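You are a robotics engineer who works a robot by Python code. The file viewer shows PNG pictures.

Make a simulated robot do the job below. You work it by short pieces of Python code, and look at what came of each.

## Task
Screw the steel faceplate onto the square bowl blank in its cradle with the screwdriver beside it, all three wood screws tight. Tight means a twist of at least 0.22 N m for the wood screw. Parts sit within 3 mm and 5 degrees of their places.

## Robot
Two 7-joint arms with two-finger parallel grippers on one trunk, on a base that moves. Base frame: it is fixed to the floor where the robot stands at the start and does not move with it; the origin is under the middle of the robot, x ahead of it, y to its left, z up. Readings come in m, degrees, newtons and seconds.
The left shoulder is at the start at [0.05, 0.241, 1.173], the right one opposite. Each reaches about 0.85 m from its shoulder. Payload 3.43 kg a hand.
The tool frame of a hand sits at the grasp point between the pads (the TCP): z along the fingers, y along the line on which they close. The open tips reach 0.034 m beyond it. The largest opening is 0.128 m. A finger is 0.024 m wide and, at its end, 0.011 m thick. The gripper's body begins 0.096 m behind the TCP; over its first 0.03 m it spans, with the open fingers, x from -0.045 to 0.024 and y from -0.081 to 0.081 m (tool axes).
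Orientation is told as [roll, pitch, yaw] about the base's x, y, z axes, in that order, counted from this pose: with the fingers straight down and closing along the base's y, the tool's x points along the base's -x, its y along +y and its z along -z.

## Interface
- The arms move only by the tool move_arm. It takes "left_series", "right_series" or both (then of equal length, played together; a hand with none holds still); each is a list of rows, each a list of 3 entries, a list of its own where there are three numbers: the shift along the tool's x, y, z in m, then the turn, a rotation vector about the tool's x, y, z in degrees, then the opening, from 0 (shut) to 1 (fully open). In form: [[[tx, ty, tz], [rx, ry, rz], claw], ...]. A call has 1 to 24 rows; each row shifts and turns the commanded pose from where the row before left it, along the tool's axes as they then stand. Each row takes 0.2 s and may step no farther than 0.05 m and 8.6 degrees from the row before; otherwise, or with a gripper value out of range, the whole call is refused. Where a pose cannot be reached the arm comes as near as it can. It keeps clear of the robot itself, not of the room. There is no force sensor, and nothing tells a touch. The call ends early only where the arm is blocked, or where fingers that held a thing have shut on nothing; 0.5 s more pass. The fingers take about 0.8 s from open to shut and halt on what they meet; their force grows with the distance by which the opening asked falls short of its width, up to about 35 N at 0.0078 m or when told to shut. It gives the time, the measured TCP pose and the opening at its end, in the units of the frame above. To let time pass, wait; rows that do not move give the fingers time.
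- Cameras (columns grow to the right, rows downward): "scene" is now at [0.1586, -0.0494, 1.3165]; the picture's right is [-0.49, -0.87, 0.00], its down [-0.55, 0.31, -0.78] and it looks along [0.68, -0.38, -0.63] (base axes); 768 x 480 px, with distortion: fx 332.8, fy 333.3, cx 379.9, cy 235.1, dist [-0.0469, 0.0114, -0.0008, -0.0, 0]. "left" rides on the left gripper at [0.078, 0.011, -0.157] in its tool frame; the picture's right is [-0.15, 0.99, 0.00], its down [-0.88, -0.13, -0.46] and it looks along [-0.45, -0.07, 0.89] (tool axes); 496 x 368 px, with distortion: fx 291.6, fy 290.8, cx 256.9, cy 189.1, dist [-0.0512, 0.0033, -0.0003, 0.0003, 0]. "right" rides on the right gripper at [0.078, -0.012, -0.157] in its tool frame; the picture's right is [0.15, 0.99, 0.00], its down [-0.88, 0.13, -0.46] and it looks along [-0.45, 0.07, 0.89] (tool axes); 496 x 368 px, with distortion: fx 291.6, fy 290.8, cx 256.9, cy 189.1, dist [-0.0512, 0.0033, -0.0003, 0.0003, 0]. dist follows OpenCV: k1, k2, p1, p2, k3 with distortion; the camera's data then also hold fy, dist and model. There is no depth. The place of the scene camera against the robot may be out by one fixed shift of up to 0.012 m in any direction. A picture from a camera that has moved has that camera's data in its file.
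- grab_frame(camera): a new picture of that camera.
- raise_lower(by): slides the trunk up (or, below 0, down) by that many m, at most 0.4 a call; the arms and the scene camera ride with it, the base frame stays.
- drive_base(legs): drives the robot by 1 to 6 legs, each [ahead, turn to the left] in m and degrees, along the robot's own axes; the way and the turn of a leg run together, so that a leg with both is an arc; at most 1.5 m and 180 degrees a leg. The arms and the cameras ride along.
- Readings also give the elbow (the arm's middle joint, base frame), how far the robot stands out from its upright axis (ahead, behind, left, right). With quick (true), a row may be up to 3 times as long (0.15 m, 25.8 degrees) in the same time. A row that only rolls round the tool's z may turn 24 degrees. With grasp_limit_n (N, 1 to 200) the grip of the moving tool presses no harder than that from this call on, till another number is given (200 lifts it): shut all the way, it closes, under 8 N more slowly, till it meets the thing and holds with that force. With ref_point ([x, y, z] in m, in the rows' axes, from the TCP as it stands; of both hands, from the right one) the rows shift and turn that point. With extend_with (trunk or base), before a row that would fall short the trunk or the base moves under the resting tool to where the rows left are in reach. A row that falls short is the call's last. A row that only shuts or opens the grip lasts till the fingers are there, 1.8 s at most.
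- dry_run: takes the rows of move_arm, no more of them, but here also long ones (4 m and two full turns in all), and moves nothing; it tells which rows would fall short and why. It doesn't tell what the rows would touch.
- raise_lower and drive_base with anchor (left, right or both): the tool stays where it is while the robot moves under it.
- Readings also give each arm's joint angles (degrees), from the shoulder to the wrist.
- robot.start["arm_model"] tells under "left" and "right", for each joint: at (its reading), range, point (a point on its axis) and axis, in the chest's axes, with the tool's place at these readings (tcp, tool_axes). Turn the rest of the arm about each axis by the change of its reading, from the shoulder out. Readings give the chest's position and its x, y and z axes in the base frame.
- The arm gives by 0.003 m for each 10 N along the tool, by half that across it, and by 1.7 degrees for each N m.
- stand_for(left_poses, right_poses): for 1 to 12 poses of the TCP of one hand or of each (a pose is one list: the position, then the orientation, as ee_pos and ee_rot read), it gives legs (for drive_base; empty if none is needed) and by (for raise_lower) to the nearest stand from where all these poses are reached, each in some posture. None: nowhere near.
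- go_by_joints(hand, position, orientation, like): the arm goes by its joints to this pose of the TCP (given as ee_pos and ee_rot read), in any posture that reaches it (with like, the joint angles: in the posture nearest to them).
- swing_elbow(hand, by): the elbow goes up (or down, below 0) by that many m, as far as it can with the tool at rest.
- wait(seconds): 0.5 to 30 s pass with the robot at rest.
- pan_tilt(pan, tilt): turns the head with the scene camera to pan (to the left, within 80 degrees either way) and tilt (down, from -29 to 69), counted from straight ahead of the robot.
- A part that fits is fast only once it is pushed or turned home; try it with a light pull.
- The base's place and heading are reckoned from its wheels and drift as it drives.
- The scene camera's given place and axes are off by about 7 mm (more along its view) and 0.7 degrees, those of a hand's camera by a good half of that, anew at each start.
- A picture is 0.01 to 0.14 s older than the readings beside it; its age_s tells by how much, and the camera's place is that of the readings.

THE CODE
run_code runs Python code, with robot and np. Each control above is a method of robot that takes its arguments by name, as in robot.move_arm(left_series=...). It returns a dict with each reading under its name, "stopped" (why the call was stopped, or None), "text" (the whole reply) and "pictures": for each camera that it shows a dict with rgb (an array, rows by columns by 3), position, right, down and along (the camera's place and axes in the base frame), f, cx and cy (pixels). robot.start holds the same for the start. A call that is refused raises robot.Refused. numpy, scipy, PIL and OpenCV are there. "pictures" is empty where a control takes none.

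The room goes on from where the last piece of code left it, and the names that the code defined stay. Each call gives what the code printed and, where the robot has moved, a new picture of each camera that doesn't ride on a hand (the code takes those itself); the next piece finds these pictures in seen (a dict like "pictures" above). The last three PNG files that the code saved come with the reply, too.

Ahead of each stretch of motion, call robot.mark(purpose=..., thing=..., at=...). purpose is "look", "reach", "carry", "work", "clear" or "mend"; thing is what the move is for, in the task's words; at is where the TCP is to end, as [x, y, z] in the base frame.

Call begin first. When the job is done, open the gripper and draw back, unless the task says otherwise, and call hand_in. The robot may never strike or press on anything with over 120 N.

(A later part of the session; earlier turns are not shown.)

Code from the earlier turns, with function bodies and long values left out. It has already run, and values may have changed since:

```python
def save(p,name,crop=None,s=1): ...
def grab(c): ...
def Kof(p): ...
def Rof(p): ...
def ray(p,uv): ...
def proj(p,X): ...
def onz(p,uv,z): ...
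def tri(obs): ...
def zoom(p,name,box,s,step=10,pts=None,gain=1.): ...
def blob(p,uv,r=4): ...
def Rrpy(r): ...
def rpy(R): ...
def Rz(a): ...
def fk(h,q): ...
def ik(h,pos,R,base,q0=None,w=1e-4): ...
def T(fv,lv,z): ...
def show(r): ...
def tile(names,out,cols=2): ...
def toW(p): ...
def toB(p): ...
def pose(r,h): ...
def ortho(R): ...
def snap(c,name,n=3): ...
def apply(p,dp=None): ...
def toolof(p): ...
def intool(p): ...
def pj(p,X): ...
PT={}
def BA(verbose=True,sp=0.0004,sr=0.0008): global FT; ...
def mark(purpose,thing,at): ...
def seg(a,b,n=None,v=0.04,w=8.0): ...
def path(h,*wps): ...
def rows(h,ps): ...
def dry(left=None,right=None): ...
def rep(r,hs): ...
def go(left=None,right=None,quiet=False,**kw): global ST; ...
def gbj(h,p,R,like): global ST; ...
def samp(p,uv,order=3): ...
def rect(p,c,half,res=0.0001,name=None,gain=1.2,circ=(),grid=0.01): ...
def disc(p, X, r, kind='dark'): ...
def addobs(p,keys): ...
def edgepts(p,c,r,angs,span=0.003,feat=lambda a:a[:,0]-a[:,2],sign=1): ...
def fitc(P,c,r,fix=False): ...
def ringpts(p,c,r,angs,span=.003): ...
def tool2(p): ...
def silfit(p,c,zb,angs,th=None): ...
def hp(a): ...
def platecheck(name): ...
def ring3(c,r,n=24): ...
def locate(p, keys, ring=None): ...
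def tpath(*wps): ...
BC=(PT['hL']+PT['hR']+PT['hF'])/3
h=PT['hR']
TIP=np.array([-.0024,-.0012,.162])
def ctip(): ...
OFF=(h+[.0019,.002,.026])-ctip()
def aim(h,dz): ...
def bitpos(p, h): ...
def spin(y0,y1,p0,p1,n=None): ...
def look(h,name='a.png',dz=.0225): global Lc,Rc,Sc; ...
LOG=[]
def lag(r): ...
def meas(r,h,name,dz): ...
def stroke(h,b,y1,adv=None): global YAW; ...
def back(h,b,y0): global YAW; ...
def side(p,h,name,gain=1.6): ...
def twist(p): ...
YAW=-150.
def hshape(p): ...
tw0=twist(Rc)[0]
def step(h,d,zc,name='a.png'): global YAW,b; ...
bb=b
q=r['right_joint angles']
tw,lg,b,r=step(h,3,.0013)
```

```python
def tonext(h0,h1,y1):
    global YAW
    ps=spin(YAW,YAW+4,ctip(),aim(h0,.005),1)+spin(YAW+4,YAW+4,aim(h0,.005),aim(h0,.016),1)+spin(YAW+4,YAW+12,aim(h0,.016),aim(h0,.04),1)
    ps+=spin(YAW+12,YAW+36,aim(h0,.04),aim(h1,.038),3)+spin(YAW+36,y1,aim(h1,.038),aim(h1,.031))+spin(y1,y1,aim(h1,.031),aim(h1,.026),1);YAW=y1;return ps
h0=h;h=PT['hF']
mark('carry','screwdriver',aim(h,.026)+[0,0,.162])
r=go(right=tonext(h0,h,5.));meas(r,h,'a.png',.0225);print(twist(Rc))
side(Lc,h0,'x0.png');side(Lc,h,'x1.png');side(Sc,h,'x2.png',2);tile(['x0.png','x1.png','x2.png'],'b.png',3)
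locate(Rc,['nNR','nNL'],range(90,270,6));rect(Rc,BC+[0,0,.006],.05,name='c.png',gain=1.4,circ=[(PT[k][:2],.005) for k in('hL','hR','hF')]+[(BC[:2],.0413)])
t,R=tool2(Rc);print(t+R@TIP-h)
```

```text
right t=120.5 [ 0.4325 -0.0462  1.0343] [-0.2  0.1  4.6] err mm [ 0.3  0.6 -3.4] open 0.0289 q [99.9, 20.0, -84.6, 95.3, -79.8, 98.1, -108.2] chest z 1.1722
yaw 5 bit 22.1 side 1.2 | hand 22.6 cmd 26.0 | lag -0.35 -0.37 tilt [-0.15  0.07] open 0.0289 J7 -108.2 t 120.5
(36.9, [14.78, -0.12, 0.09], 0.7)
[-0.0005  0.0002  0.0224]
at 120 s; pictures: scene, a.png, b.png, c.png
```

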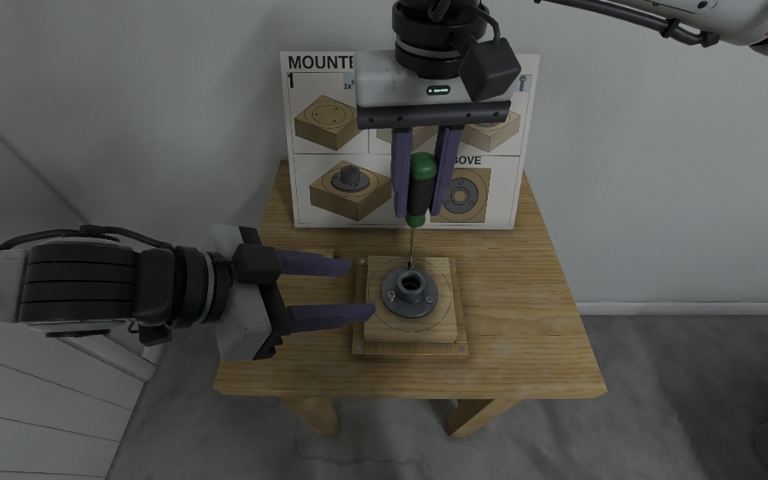

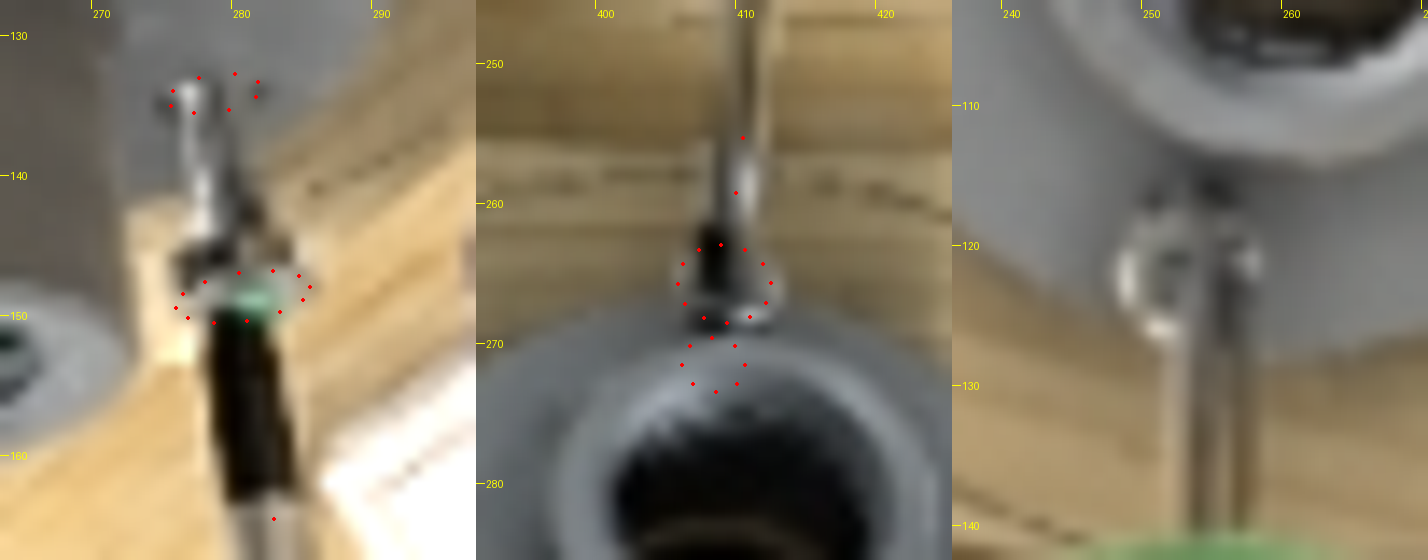

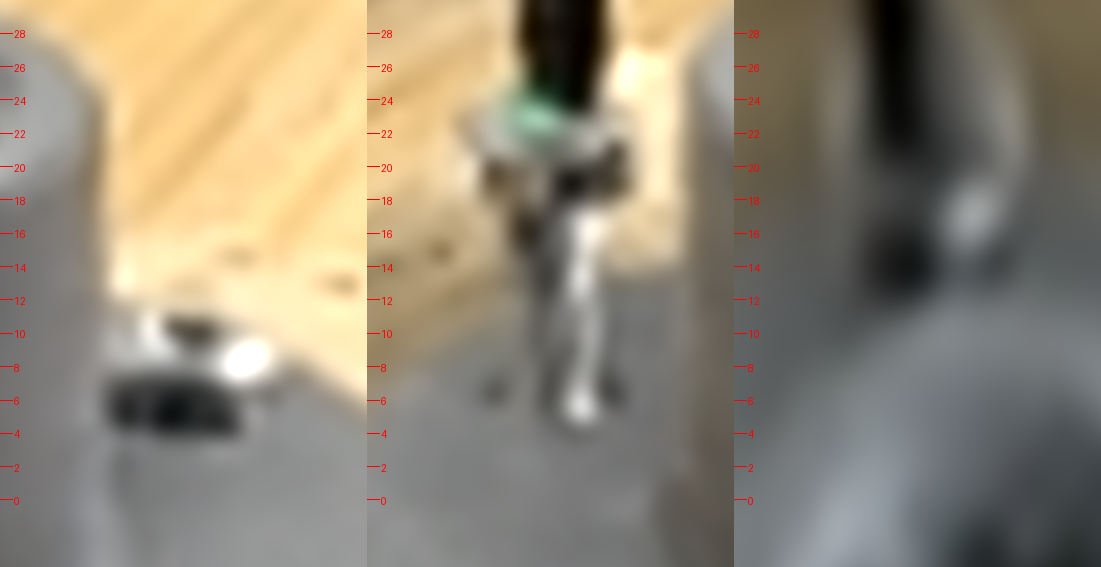

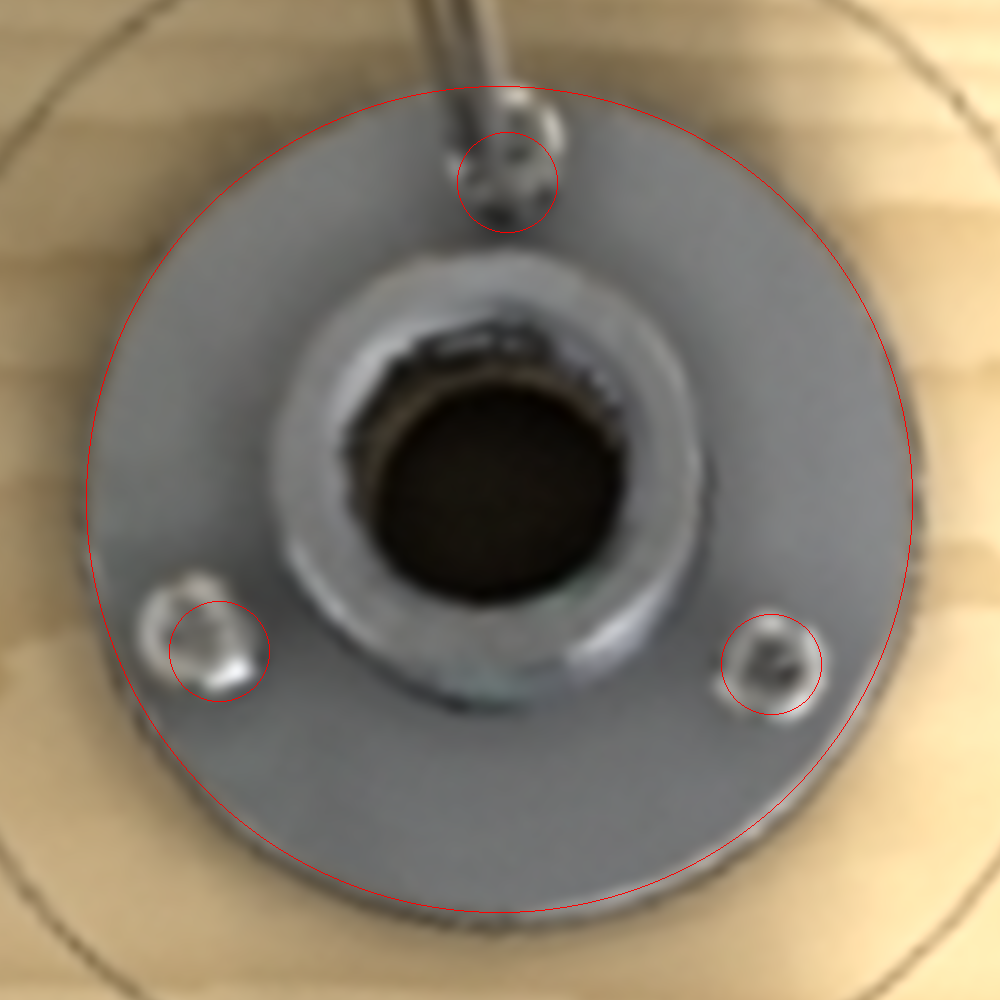

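```python
TIP=np.array([-.0006,-.0001,.162])
o_=(h+[-.0024,.0017,0])-ctip();OFF[:2]=o_[:2];print(OFF)
mark('work','far wood screw',aim(h,.005)+[0,0,.162])
r=go(right=spin(5,0,ctip(),aim(h,.027),1));YAW=0.;meas(r,h,'a.png',.0225)
side(Lc,h,'x1.png');side(Sc,h,'x2.png',2);tile(['x1.png','x2.png'],'b.png',2)
```

```text
[ 0.0006  0.0006 -0.0002]
right t=121.1 [ 0.4349 -0.047   1.036 ] [-0.2  0.1 -0. ] err mm [ 0.3  1.5 -2.7] open 0.0289 q [100.2, 20.0, -84.7, 94.6, -79.5, 98.2, -104.3] chest z 1.1722
yaw 0 bit 24.5 side -0.6 | hand 24.2 cmd 27.0 | lag -0.05 -0.07 tilt [-0.15  0.11] open 0.0289 J7 -104.3 t 121.1
at 121 s; pictures: scene, a.png, b.png
```

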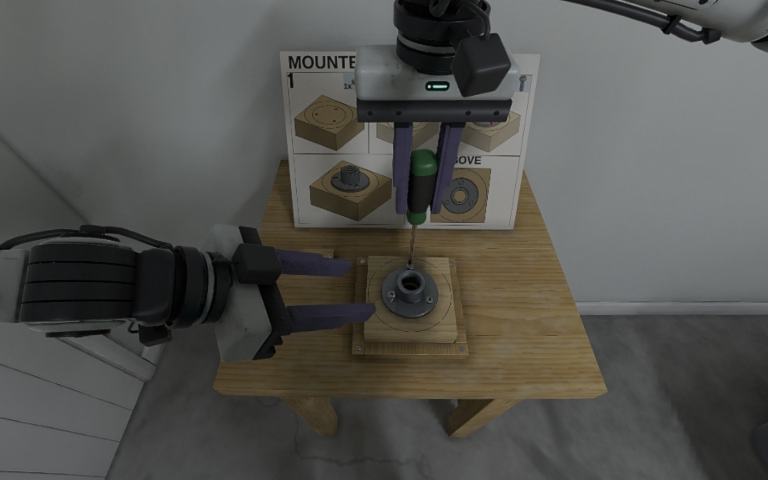

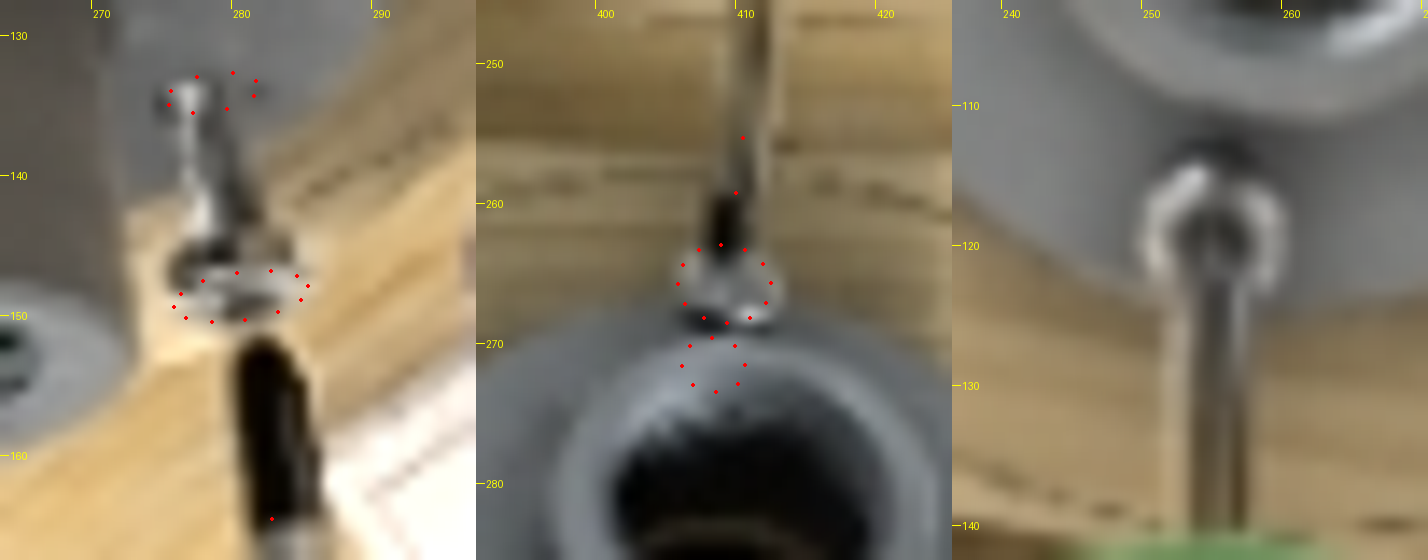

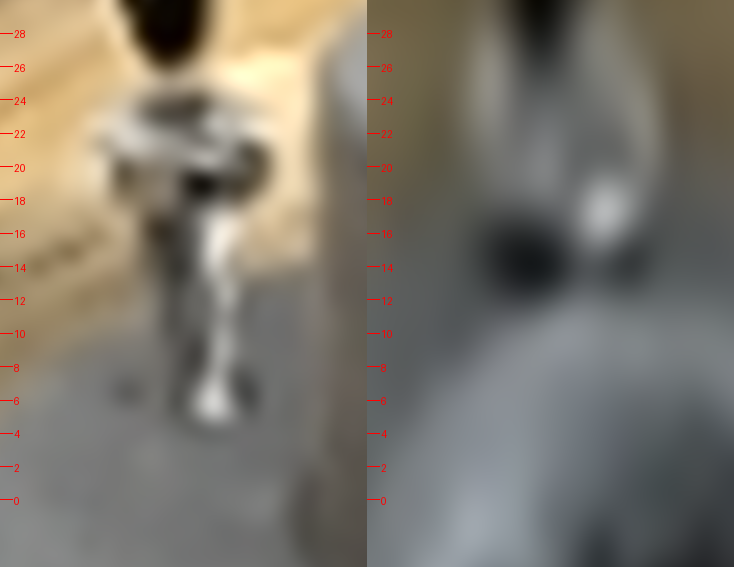

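```python
OFF[0]+=.0008
r=go(right=spin(0,-6,ctip(),aim(h,.025),1)+spin(-6,-6,aim(h,.025),aim(h,.0185),2),quiet=True);YAW=-6.;b=meas(r,h,'a.png',.0225)
assert b<.0215 and abs(LOG[-1][1][1])<1.2
r=go(right=spin(-6,-213,aim(h,.0185),aim(h,.0162)),quiet=True);YAW=-213.;b=meas(r,h,'b.png',.021)
```

```text
yaw -6 bit 19.5 side 0.2 | hand 20.1 cmd 18.5 | lag -0.35 -0.33 tilt [-0.22  0.02] open 0.0289 J7 -97.8 t 121.9
yaw -213 bit 17.5 side -0.0 | hand 17.9 cmd 16.2 | lag 0.75 0.70 tilt [-0.06  0.39] open 0.0289 J7 105.4 t 124.5
at 124 s; pictures: scene, a.png, b.png
```

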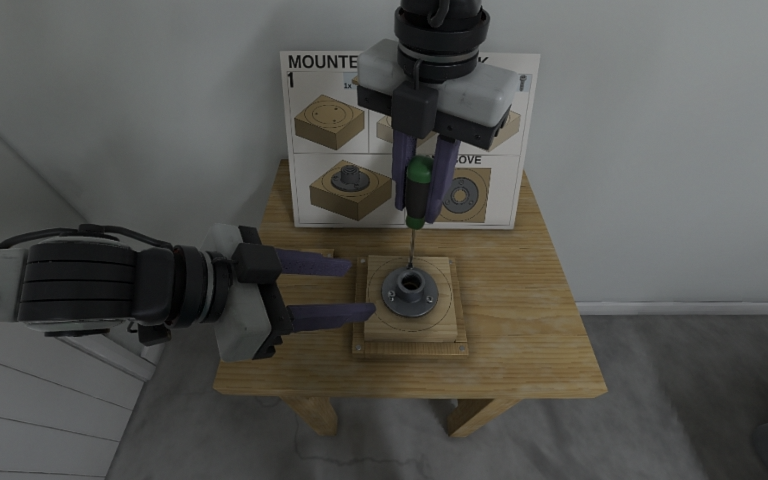

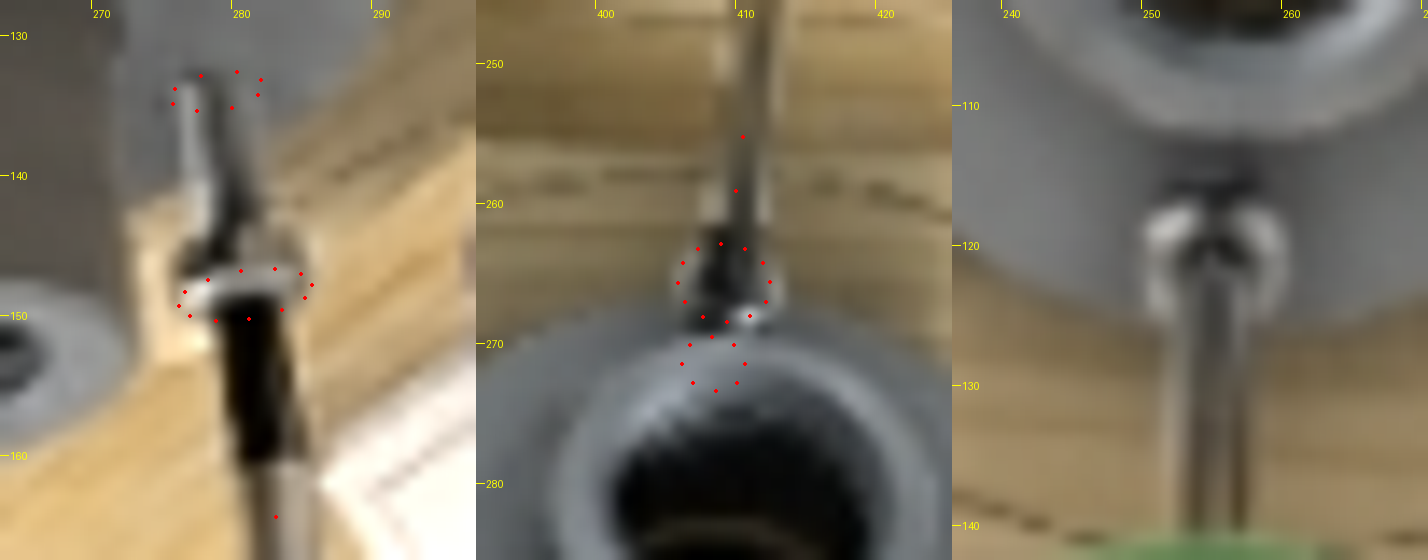

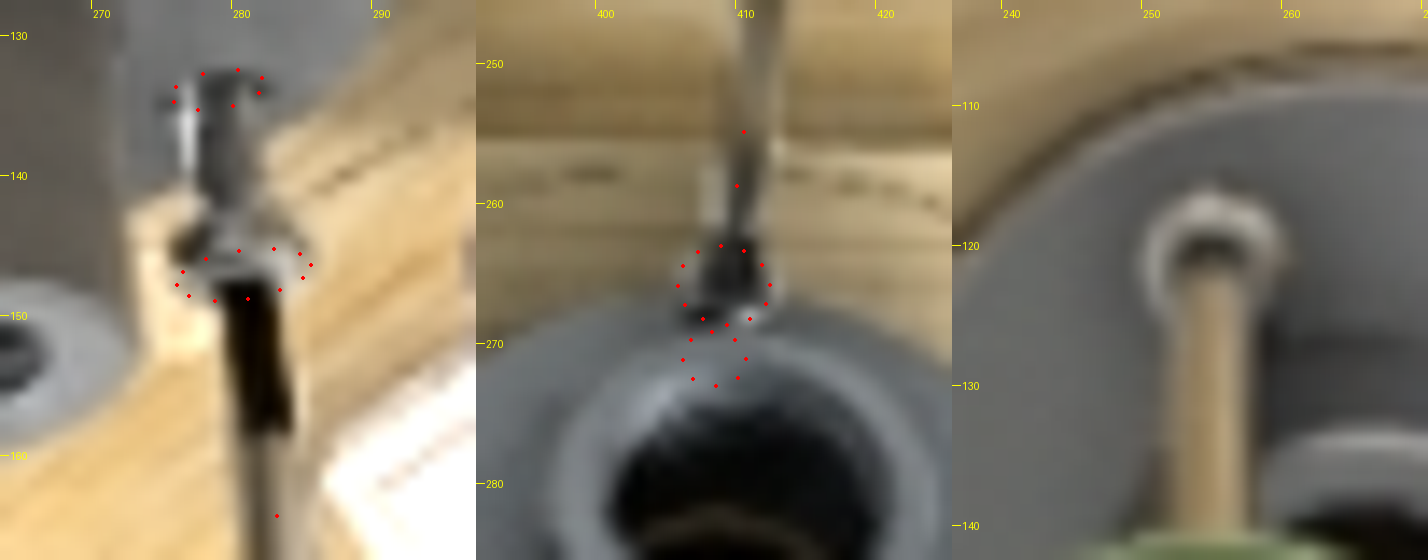

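```python
def back(h,b,y0):
    global YAW
    ps=spin(YAW,YAW+2,ctip(),aim(h,b+.0072),2)+spin(YAW+2,y0,aim(h,b+.0072),aim(h,b+.0072))+spin(y0,y0,aim(h,b+.0072),aim(h,b-.0012),2);YAW=y0;return ps
def cycle(h,nm='a.png',y0=60.,y1=-213.):
    global YAW,b,r
    p1=back(h,b,y0);p2=stroke(h,b,y1)
    r=go(right=p1,quiet=True);assert not r['stopped'];b0=meas(r,h,nm,b+.004);assert abs(b0-b)<.0016 and abs(LOG[-1][1][1])<1.5
    r=go(right=p2,quiet=True);YAW=y1;assert not r['stopped'];b=meas(r,h,nm,b+.002)
for k in range(5):
    assert b>.0085
    cycle(h)
side(Lc,h,'b.png');print(twist(Rc))
```

```text
yaw 60 bit 17.5 side -0.2 | hand 17.6 cmd 16.3 | lag -0.35 -0.26 tilt [-0.    0.09] open 0.0289 J7 -163.4 t 127.9
yaw -213 bit 15.7 side -0.0 | hand 15.1 cmd 13.7 | lag 0.85 0.87 tilt [0.16 0.29] open 0.0289 J7 106.0 t 131.0
yaw 60 bit 15.7 side -0.2 | hand 16.4 cmd 14.5 | lag -0.65 -0.47 tilt [-0.21  0.13] open 0.0289 J7 -163.0 t 134.4
yaw -213 bit 13.9 side -0.0 | hand 13.3 cmd 11.9 | lag 0.75 0.75 tilt [0.05 0.1 ] open 0.0289 J7 106.4 t 137.3
yaw 60 bit 13.5 side -0.0 | hand 13.1 cmd 12.7 | lag -0.55 -0.60 tilt [0.02 0.1 ] open 0.0289 J7 -163.1 t 140.8
yaw -213 bit 11.7 side -0.0 | hand 11.2 cmd 10.1 | lag 0.75 0.89 tilt [-0.02  0.13] open 0.0289 J7 106.8 t 143.8
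yaw 60 bit 11.7 side -0.2 | hand 11.1 cmd 10.5 | lag -0.45 -0.51 tilt [-0.1   0.17] open 0.0289 J7 -162.9 t 147.4
yaw -213 bit 9.7 side -0.0 | hand 9.7 cmd 7.9 | lag 0.85 0.89 tilt [0.01 0.26] open 0.0289 J7 107.4 t 150.4
yaw 60 bit 9.7 side -0.2 | hand 10.0 cmd 8.5 | lag -0.45 -0.44 tilt [-0.06  0.03] open 0.0289 J7 -163.1 t 153.8
yaw -213 bit 7.7 side -0.0 | hand 7.5 cmd 5.9 | lag -0.05 -0.00 tilt [-0.19  0.05] open 0.0289 J7 108.4 t 156.9
(34.7, [15.45, -0.86, 0.16], 0.61)
at 157 s; pictures: scene, a.png, b.png
```

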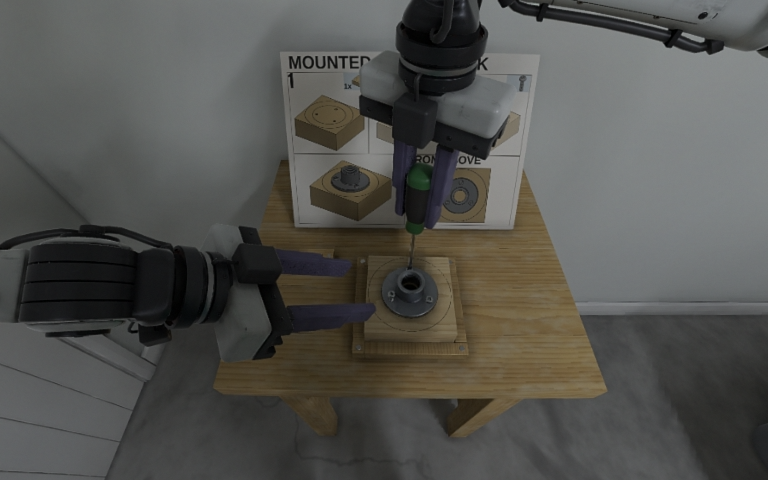

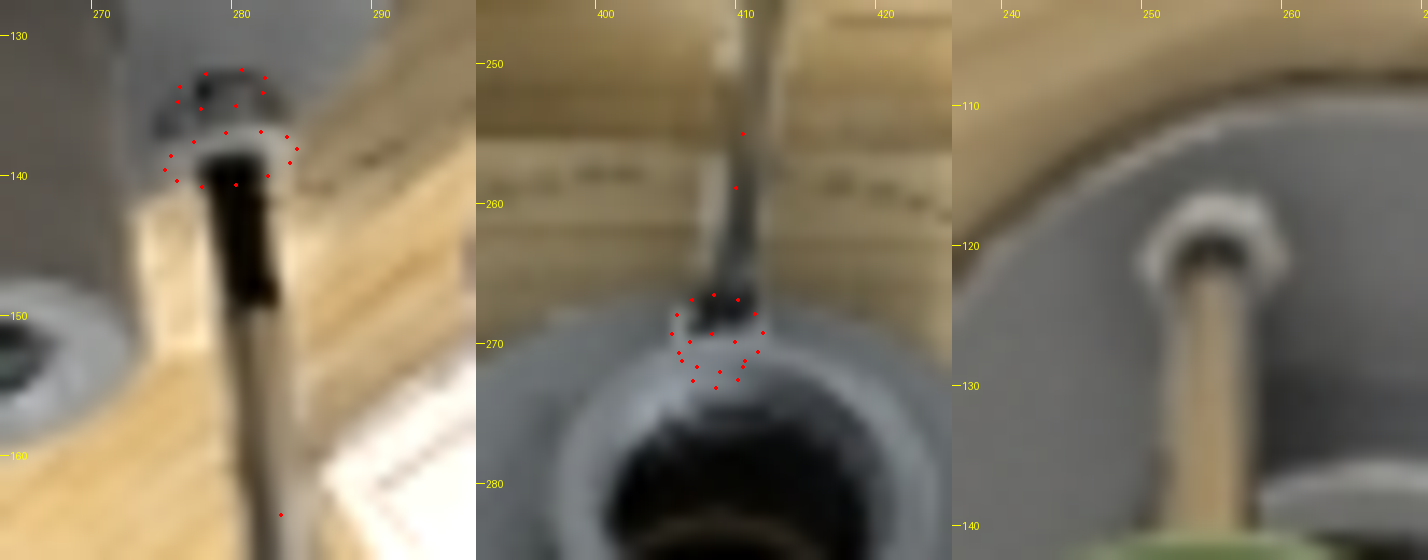

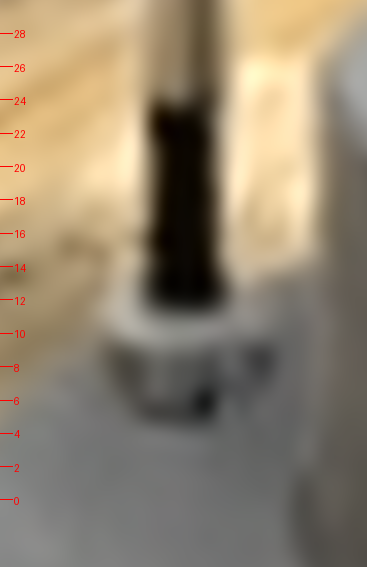

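```python
p1=back(h,b,60.);p2=spin(60,-195,aim(h,b-.0015),aim(h,b-.0048))
r=go(right=p1,quiet=True);b0=meas(r,h,'a.png',b+.004);assert abs(b0-b)<.0016
r=go(right=p2,quiet=True);YAW=-195.;b=meas(r,h,'a.png',.01);tw0=twist(Rc)[0];print(tw0);bb=b
for i in range(5):
    tw,lg,b,r=step(h,15,.0024)
    if r['stopped'] or abs(tw-tw0)>3.5 or lg>1.2 or b>bb+.0007: break
side(Lc,h,'b.png')
```

```text
yaw 60 bit 7.7 side -0.2 | hand 8.0 cmd 6.5 | lag -0.55 -0.59 tilt [-0.02 -0.09] open 0.0289 J7 -162.8 t 160.4
yaw -195 bit 5.9 side 0.4 | hand 5.2 cmd 2.9 | lag 0.05 -0.06 tilt [-0.22  0.25] open 0.0289 J7 91.2 t 163.1
36.9
yaw -210 bit 5.5 side -0.0 | hand 5.1 cmd 2.4 | lag 0.45 0.54 tilt [-0.46  0.21] open 0.0289 J7 105.5 t 163.7
   twist (35.0, [15.41, -0.79, 0.14], 0.65) [98.6, 21.0, -86.0, 96.4, -81.4, 95.8, 105.5]
yaw -225 bit 5.5 side -0.4 | hand 5.5 cmd 2.4 | lag 1.45 1.48 tilt [-0.18  0.11] open 0.0289 J7 119.3 t 164.3
   twist (33.1, [15.41, -0.77, -0.03], 0.67) [99.0, 20.7, -86.6, 95.9, -81.0, 95.6, 119.3]
at 164 s; pictures: scene, a.png, b.png
```

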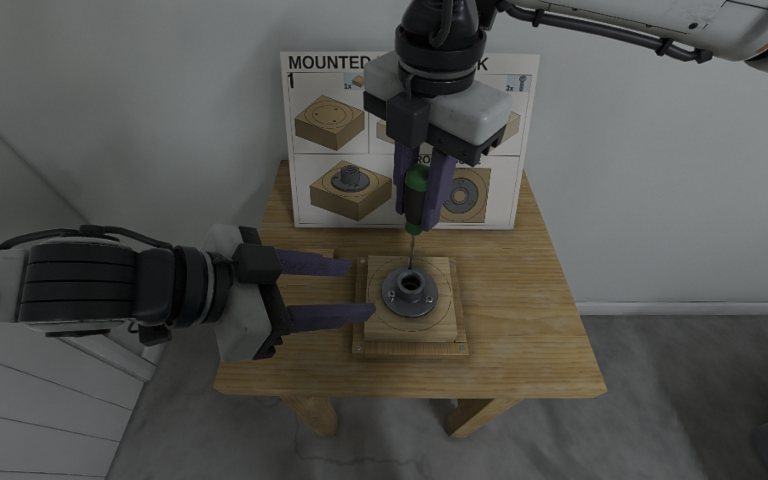

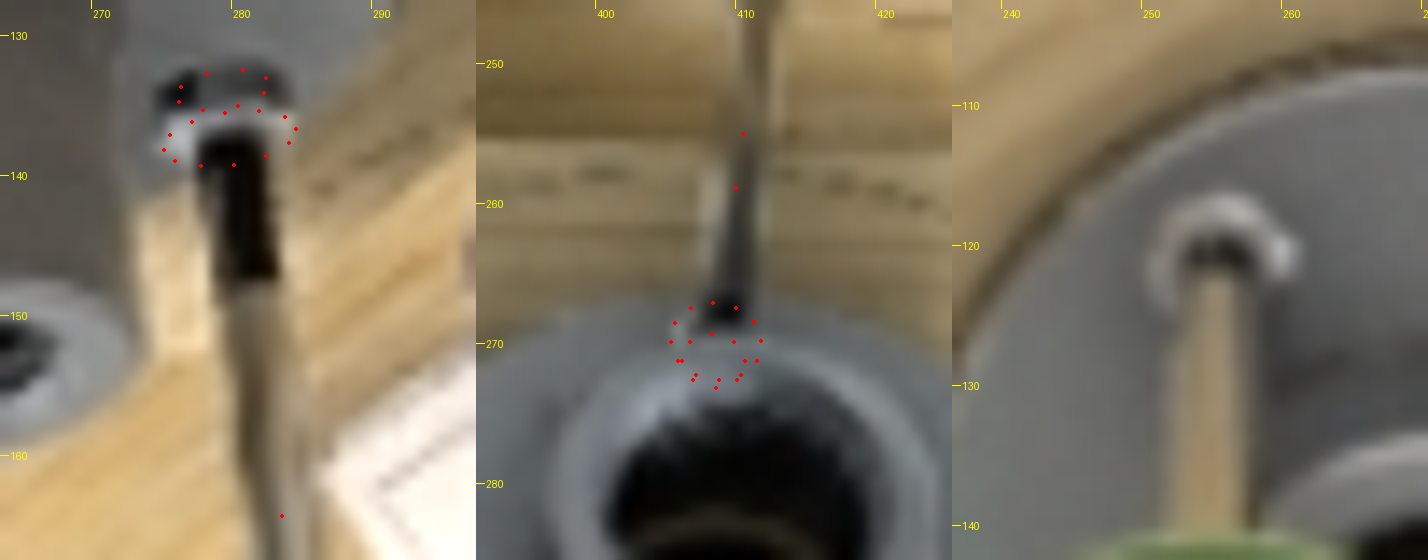

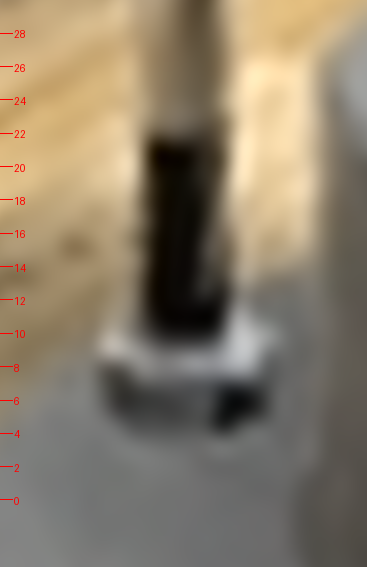

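```python
tw,lg,b,r=step(h,5,.0024)
for i,k in enumerate((-4,-3,-2,-1)): zoom(LOG[k][5],'x%d.png'%i,(220,110,290,255),6,gain=1.8)
tile(['x%d.png'%i for i in range(4)],'c.png',4)
```

```text
yaw -230 bit 5.7 side -0.6 | hand 5.1 cmd 2.4 | lag 1.85 1.80 tilt [-0.16  0.03] open 0.0289 J7 123.9 t 164.9
   twist (32.9, [15.38, -0.67, -0.05], 0.66) [99.1, 20.8, -86.7, 95.9, -80.9, 95.5, 123.9]
at 165 s; pictures: scene, a.png, c.png
```

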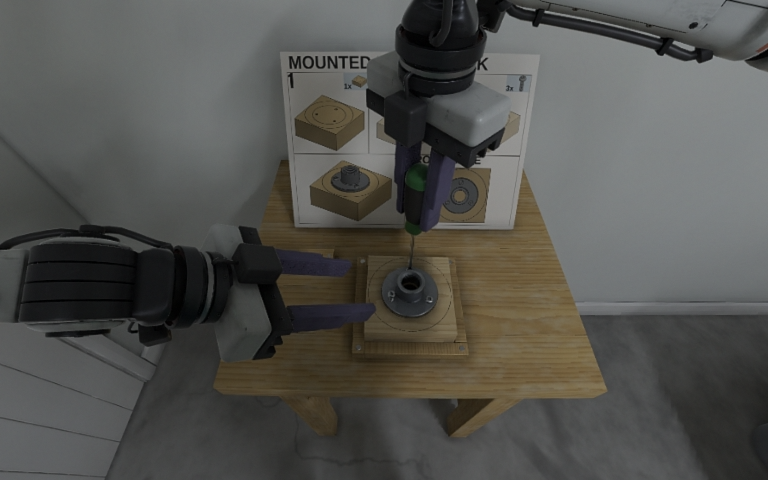

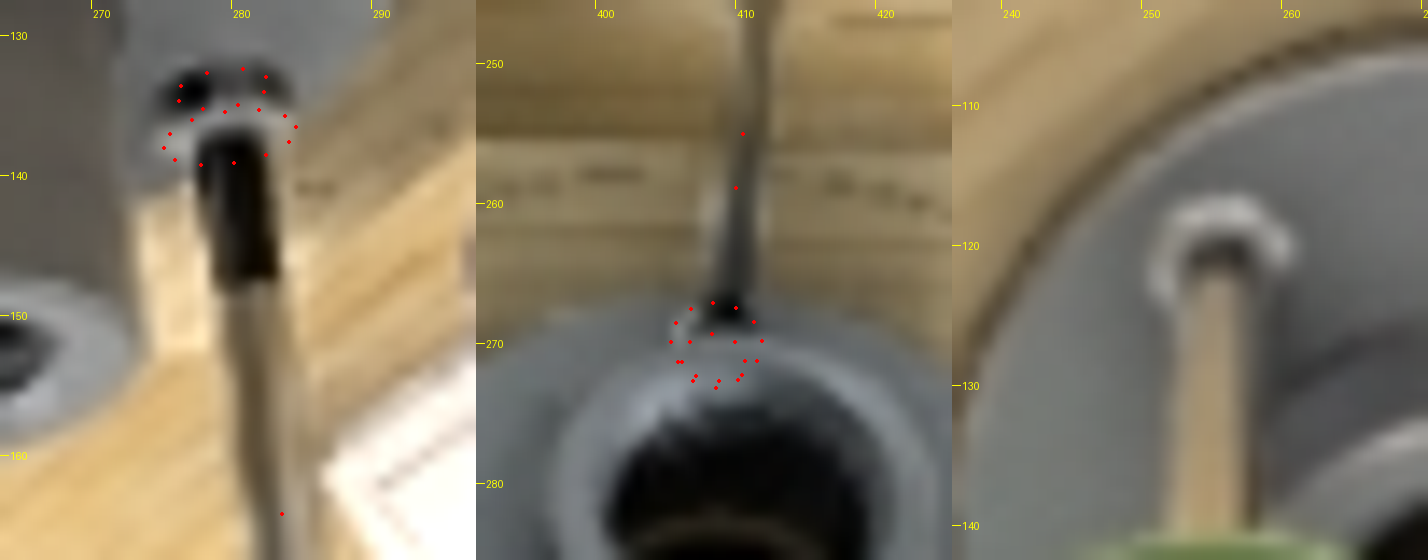

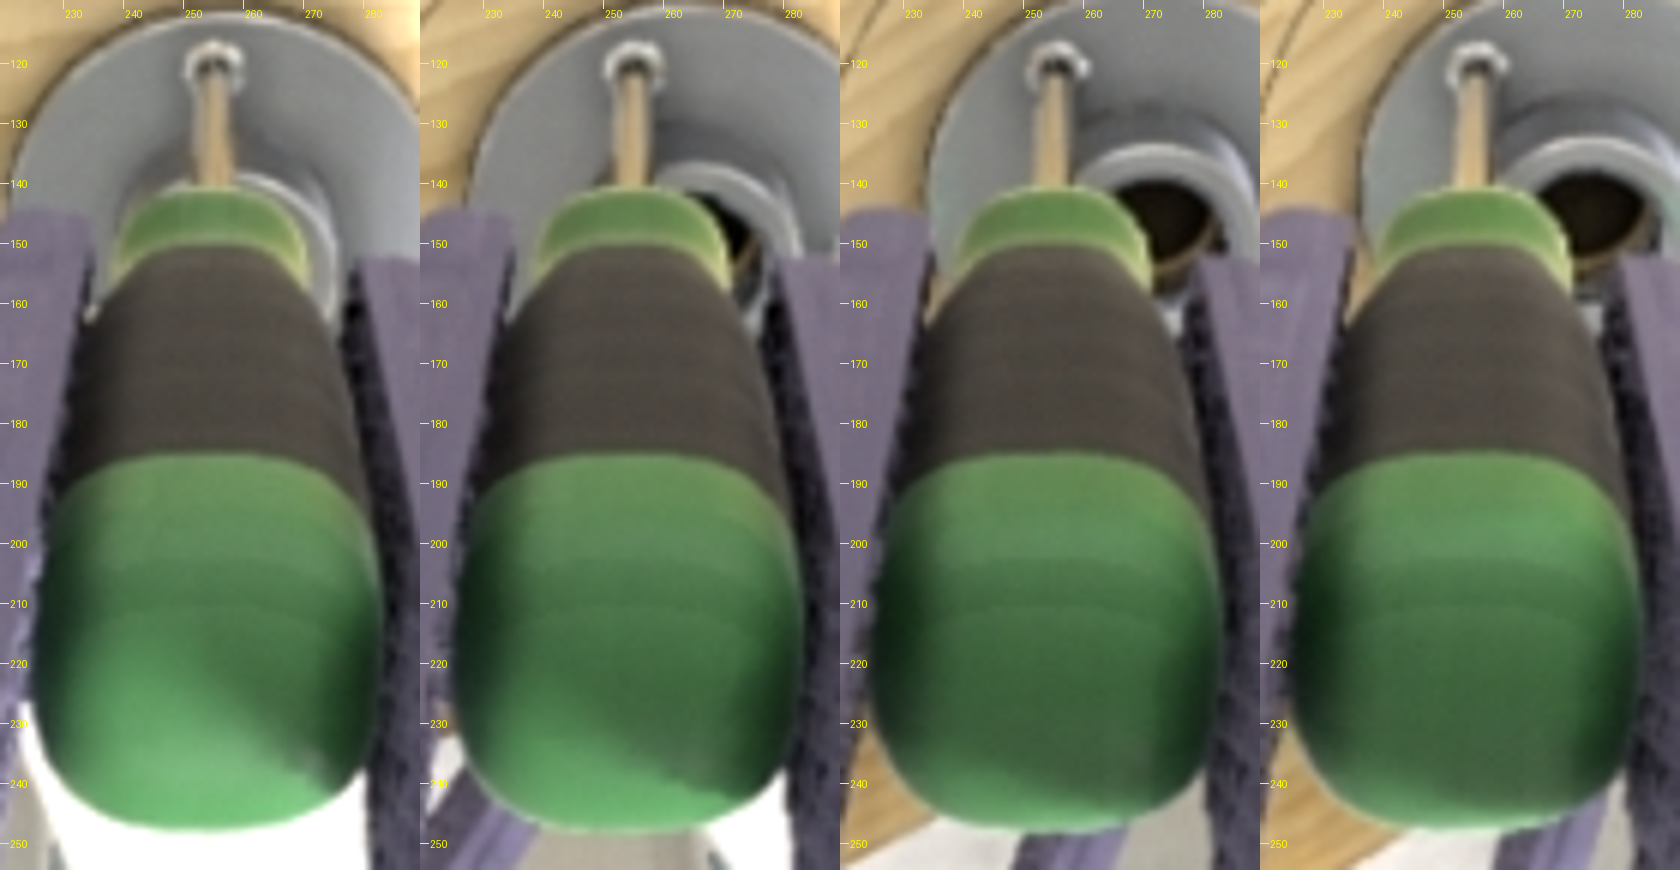

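```python
h0=h;h=PT['hL']
mark('carry','screwdriver',aim(h,.028)+[0,0,.162])
ps=tonext(h0,h,22.);ps[-1]=spin(22,22,aim(h,.028),aim(h,.028),1)[0]
r=go(right=ps);meas(r,h,'a.png',.0225);print(twist(Rc))
side(Lc,h0,'x0.png');side(Lc,h,'x1.png');side(Sc,h,'x2.png',2);tile(['x0.png','x1.png','x2.png'],'b.png',3)
locate(Rc,['nNR','nNL'],range(150,300,6));t,R=tool2(Rc);print(t+R@TIP-h)
```

```text
right t=168.8 [ 0.3873 -0.02    1.0348] [-0.1 -0.1 21.6] err mm [ 0.4 -0.1 -5.1] open 0.0289 q [97.7, 16.9, -80.3, 101.9, -80.2, 100.0, -115.1] chest z 1.1718
yaw 22 bit 23.3 side -2.0 | hand 23.1 cmd 28.0 | lag -0.45 -0.57 tilt [ 0.06 -0.08] open 0.0289 J7 -115.1 t 168.8
(34.3, [15.25, -0.48, -0.05], 0.73)
[ 0.0003 -0.0007  0.0236]
at 169 s; pictures: scene, a.png, b.png
```

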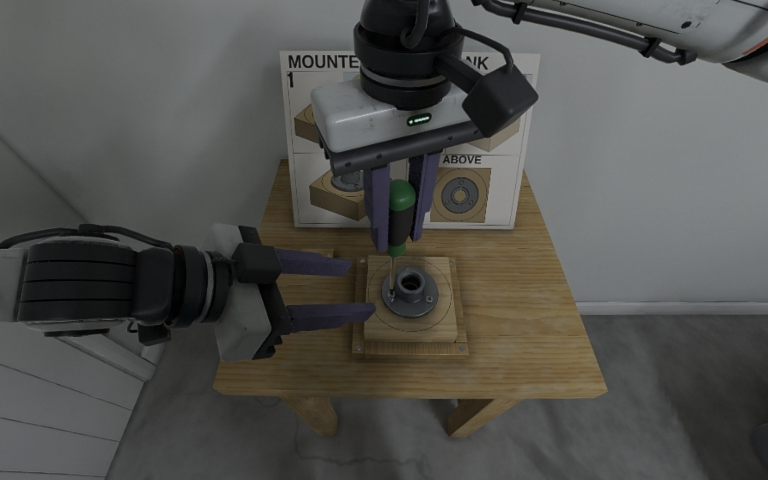

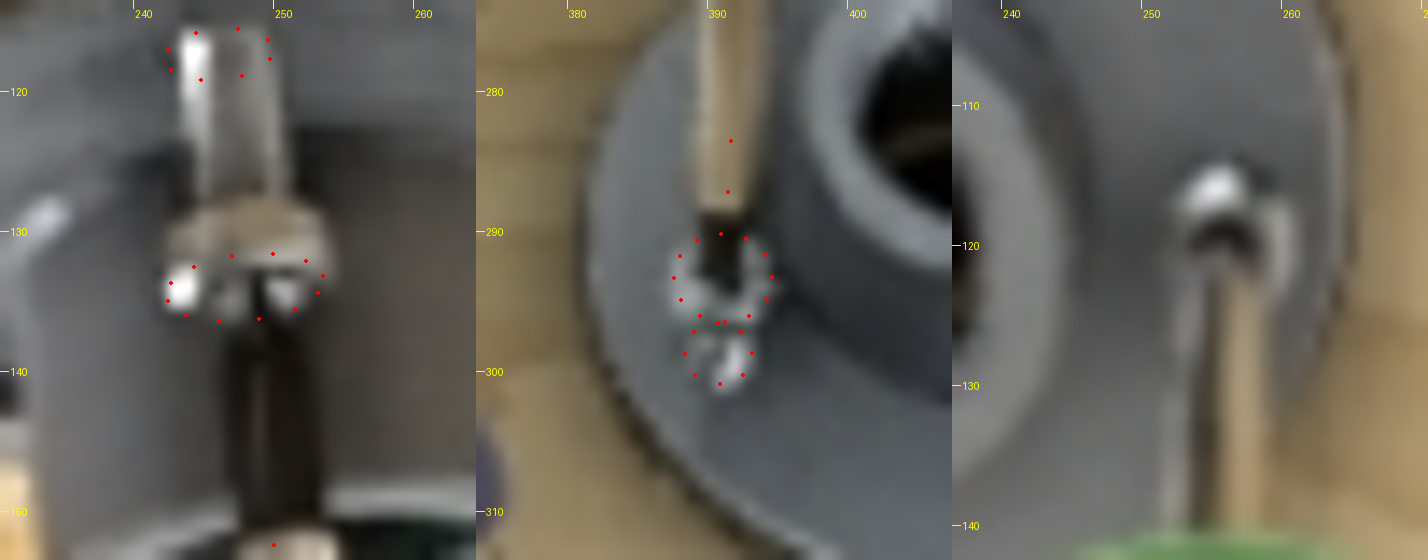

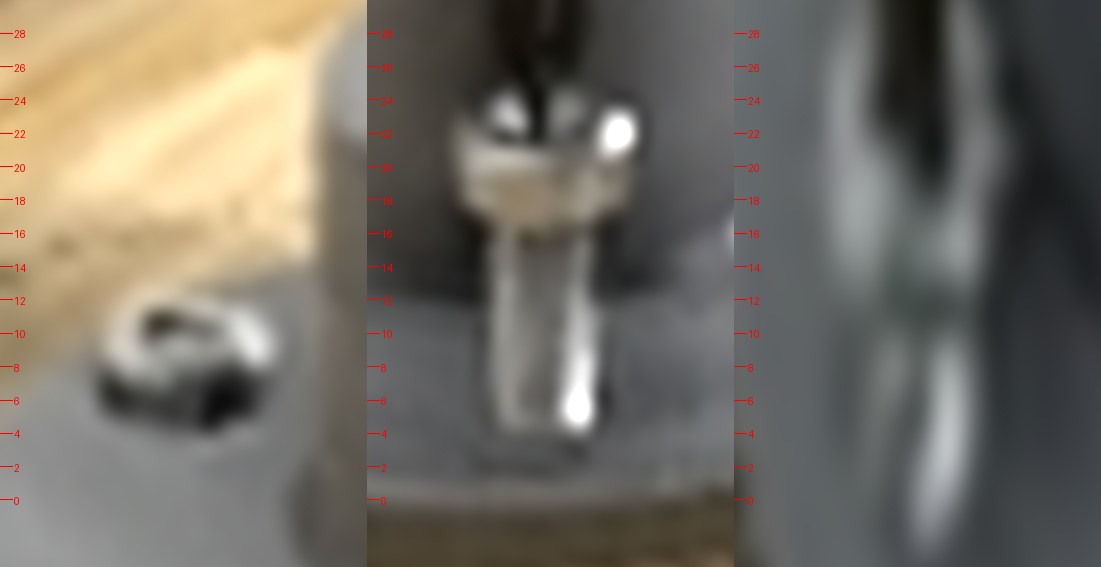

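```python
def bitpos(p,h):
    z0=(toolof(Rc)[0][2]-.162-h[2])+.016
    zs=np.arange(z0-.004,z0+.004,.0001);side_=np.cross(h-p['position'],[0,0,1]);side_/=np.linalg.norm(side_)
    ss=np.arange(-.0015,.00151,.0003);X=h+zs[:,None,None]*np.array([0,0,1.])+ss[None,:,None]*side_
    col=samp(p,pj(p,X.reshape(-1,3))).mean(1).reshape(len(zs),-1).mean(1);k=np.argmax(np.gradient(col))
    return round(zs[k]*1e3-16.1,1),0.,0
OFF+=np.array([.0002,-.0005,-.004])
def meas(r,h,name,dz):
    look(h,name,dz);b=bitpos(Lc,h);t,R=toolof(Rc)
    tz=(pose(r,'right')[0][2]+t[2])/2-.162-.0002-h[2]
    l2=round((rpy(R)[2]-YAW+180)%360-180,2)
    print('yaw %.0f bit %.1f | hand %.1f cmd %.1f | lag %.2f %.2f tilt %s open %.4f J7 %.1f t %.1f'%(YAW,b[0],tz*1e3,(ctip()+OFF-h)[2]*1e3,lag(r),l2,np.round(rpy(R)[:2],2),r['right_opening'],r['right_joint angles'][6],r['clock']))
    LOG.append((YAW,b,tz,lag(r),l2,Rc,Lc));return b[0]*1e-3
mark('work','left wood screw',h+[0,0,.167])
r=go(right=spin(22,22,ctip(),aim(h,.0175),2),quiet=True);b=meas(r,h,'a.png',.0225)
assert b<.021
r=go(right=spin(22,-213,aim(h,.0175),aim(h,.015)),quiet=True);YAW=-213.;b=meas(r,h,'b.png',.021)
```

```text
yaw 22 bit 19.3 | hand 18.7 cmd 17.5 | lag -0.65 -0.53 tilt [-0.27  0.06] open 0.0289 J7 -114.9 t 169.4
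yaw -213 bit 16.8 | hand 16.7 cmd 15.0 | lag 0.65 0.76 tilt [-0.29  0.14] open 0.0289 J7 115.0 t 172.1
at 172 s; pictures: scene, a.png, b.png
```

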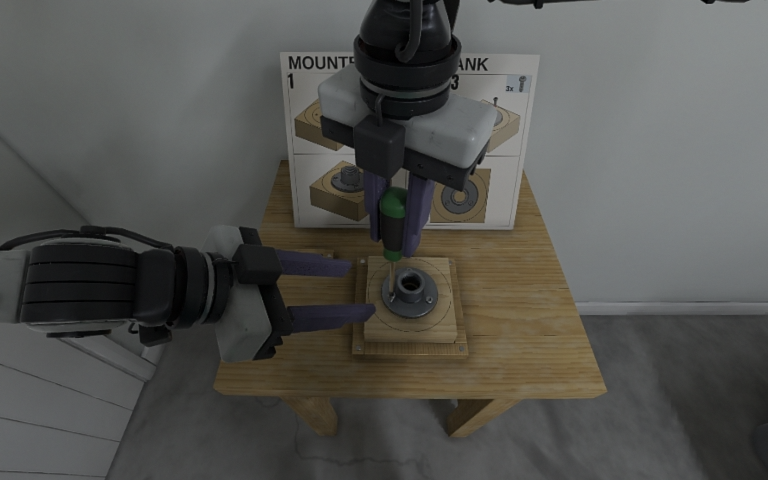

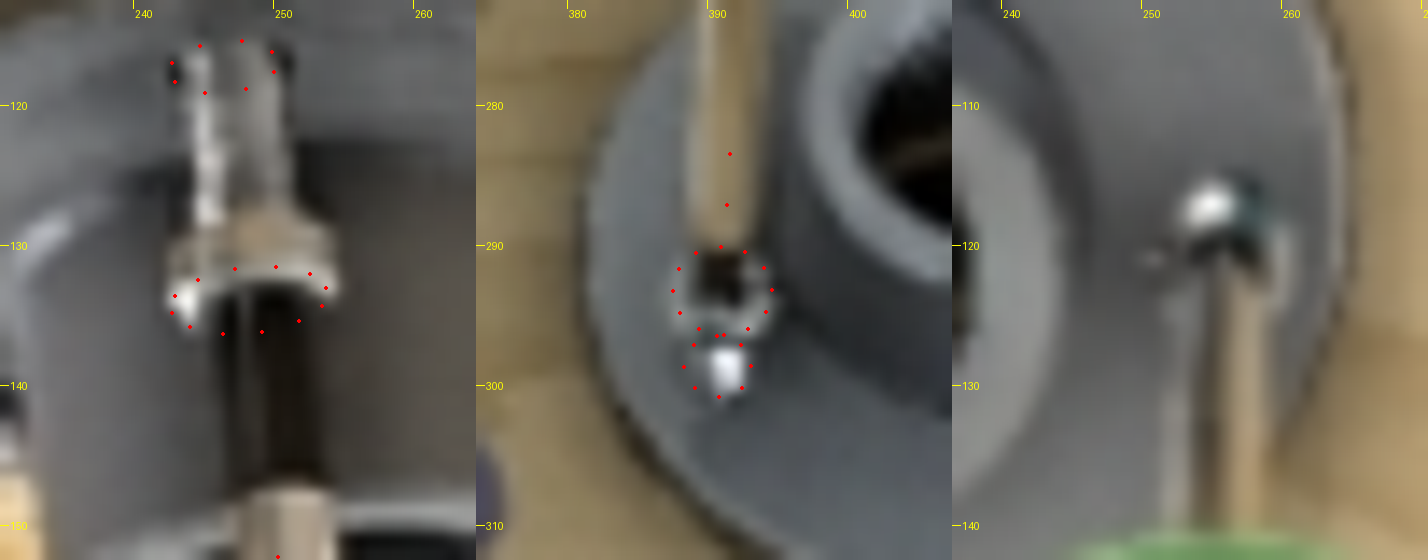

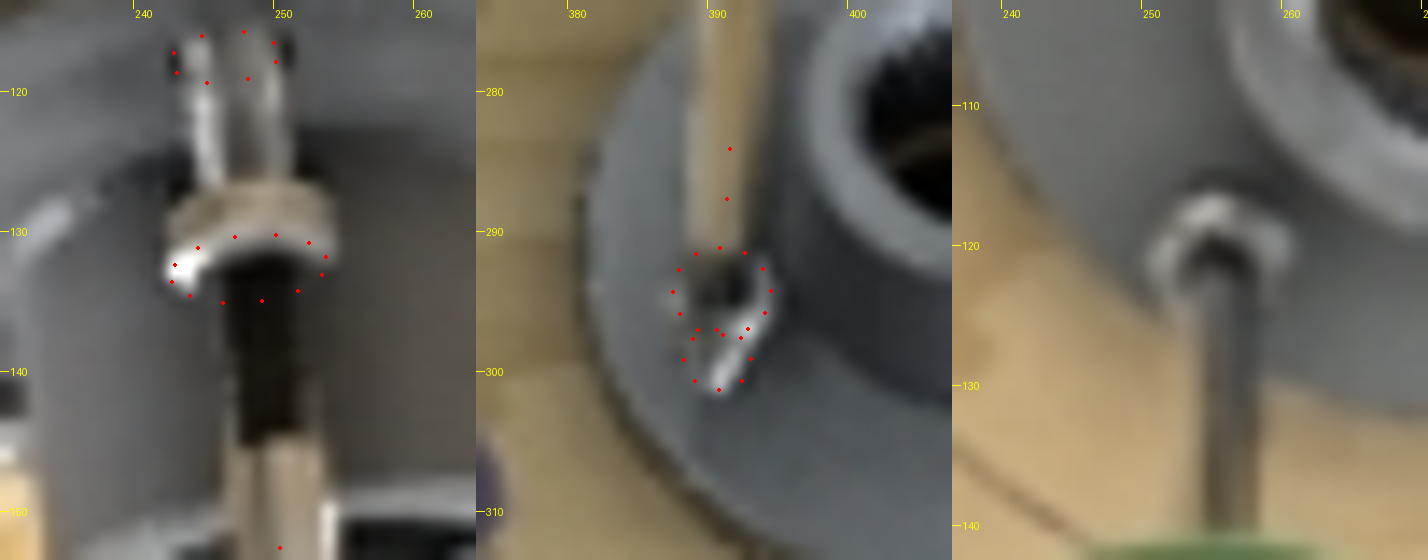

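```python
for k in range(5):
    assert b>.0082
    cycle(h)
p1=back(h,b,60.);p2=spin(60,-168,aim(h,b-.0015),aim(h,b-.0068))
r=go(right=p1,quiet=True);b0=meas(r,h,'a.png',b+.004);assert abs(b0-b)<.0016
r=go(right=p2,quiet=True);YAW=-168.;b=meas(r,h,'a.png',.0095);tw0=twist(Rc)[0];print(tw0);bb=b
side(Lc,h,'b.png')
```

```text
yaw 60 bit 16.8 | hand 16.9 cmd 15.6 | lag -0.75 -0.67 tilt [-0.01 -0.22] open 0.0289 J7 -152.6 t 175.5
yaw -213 bit 15.0 | hand 14.6 cmd 13.0 | lag 0.85 0.80 tilt [0.02 0.31] open 0.0289 J7 115.8 t 178.5
yaw 60 bit 15.3 | hand 14.6 cmd 13.8 | lag -0.75 -0.74 tilt [ 0.07 -0.09] open 0.0289 J7 -152.8 t 181.9
yaw -213 bit 12.9 | hand 13.5 cmd 11.2 | lag 0.45 0.46 tilt [-0.16 -0.16] open 0.0289 J7 114.4 t 185.2
yaw 60 bit 13.0 | hand 12.7 cmd 11.7 | lag -0.85 -0.80 tilt [ 0.06 -0.38] open 0.0289 J7 -152.7 t 188.7
yaw -213 bit 10.8 | hand 10.7 cmd 9.1 | lag 0.65 0.69 tilt [-0.1   0.19] open 0.0289 J7 115.3 t 191.7
yaw 60 bit 11.0 | hand 10.7 cmd 9.6 | lag -0.65 -0.61 tilt [ 0.1  -0.18] open 0.0289 J7 -152.9 t 195.2
yaw -213 bit 9.1 | hand 9.9 cmd 7.0 | lag 0.75 0.66 tilt [-0.34 -0.09] open 0.0289 J7 116.1 t 198.2
yaw 60 bit 9.1 | hand 9.8 cmd 7.9 | lag -0.85 -0.88 tilt [ 0.17 -0.04] open 0.0289 J7 -152.8 t 201.6
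yaw -213 bit 7.0 | hand 6.2 cmd 5.3 | lag -0.25 -0.28 tilt [-0.23 -0.24] open 0.0289 J7 117.3 t 204.6
yaw 60 bit 7.2 | hand 7.0 cmd 5.8 | lag -0.75 -0.61 tilt [ 0.05 -0.1 ] open 0.0289 J7 -153.0 t 208.1
yaw -168 bit 5.4 | hand 6.4 cmd 0.2 | lag -0.75 -0.67 tilt [-0.02 -0.39] open 0.0289 J7 72.3 t 210.8
34.1
at 211 s; pictures: scene, a.png, b.png
```

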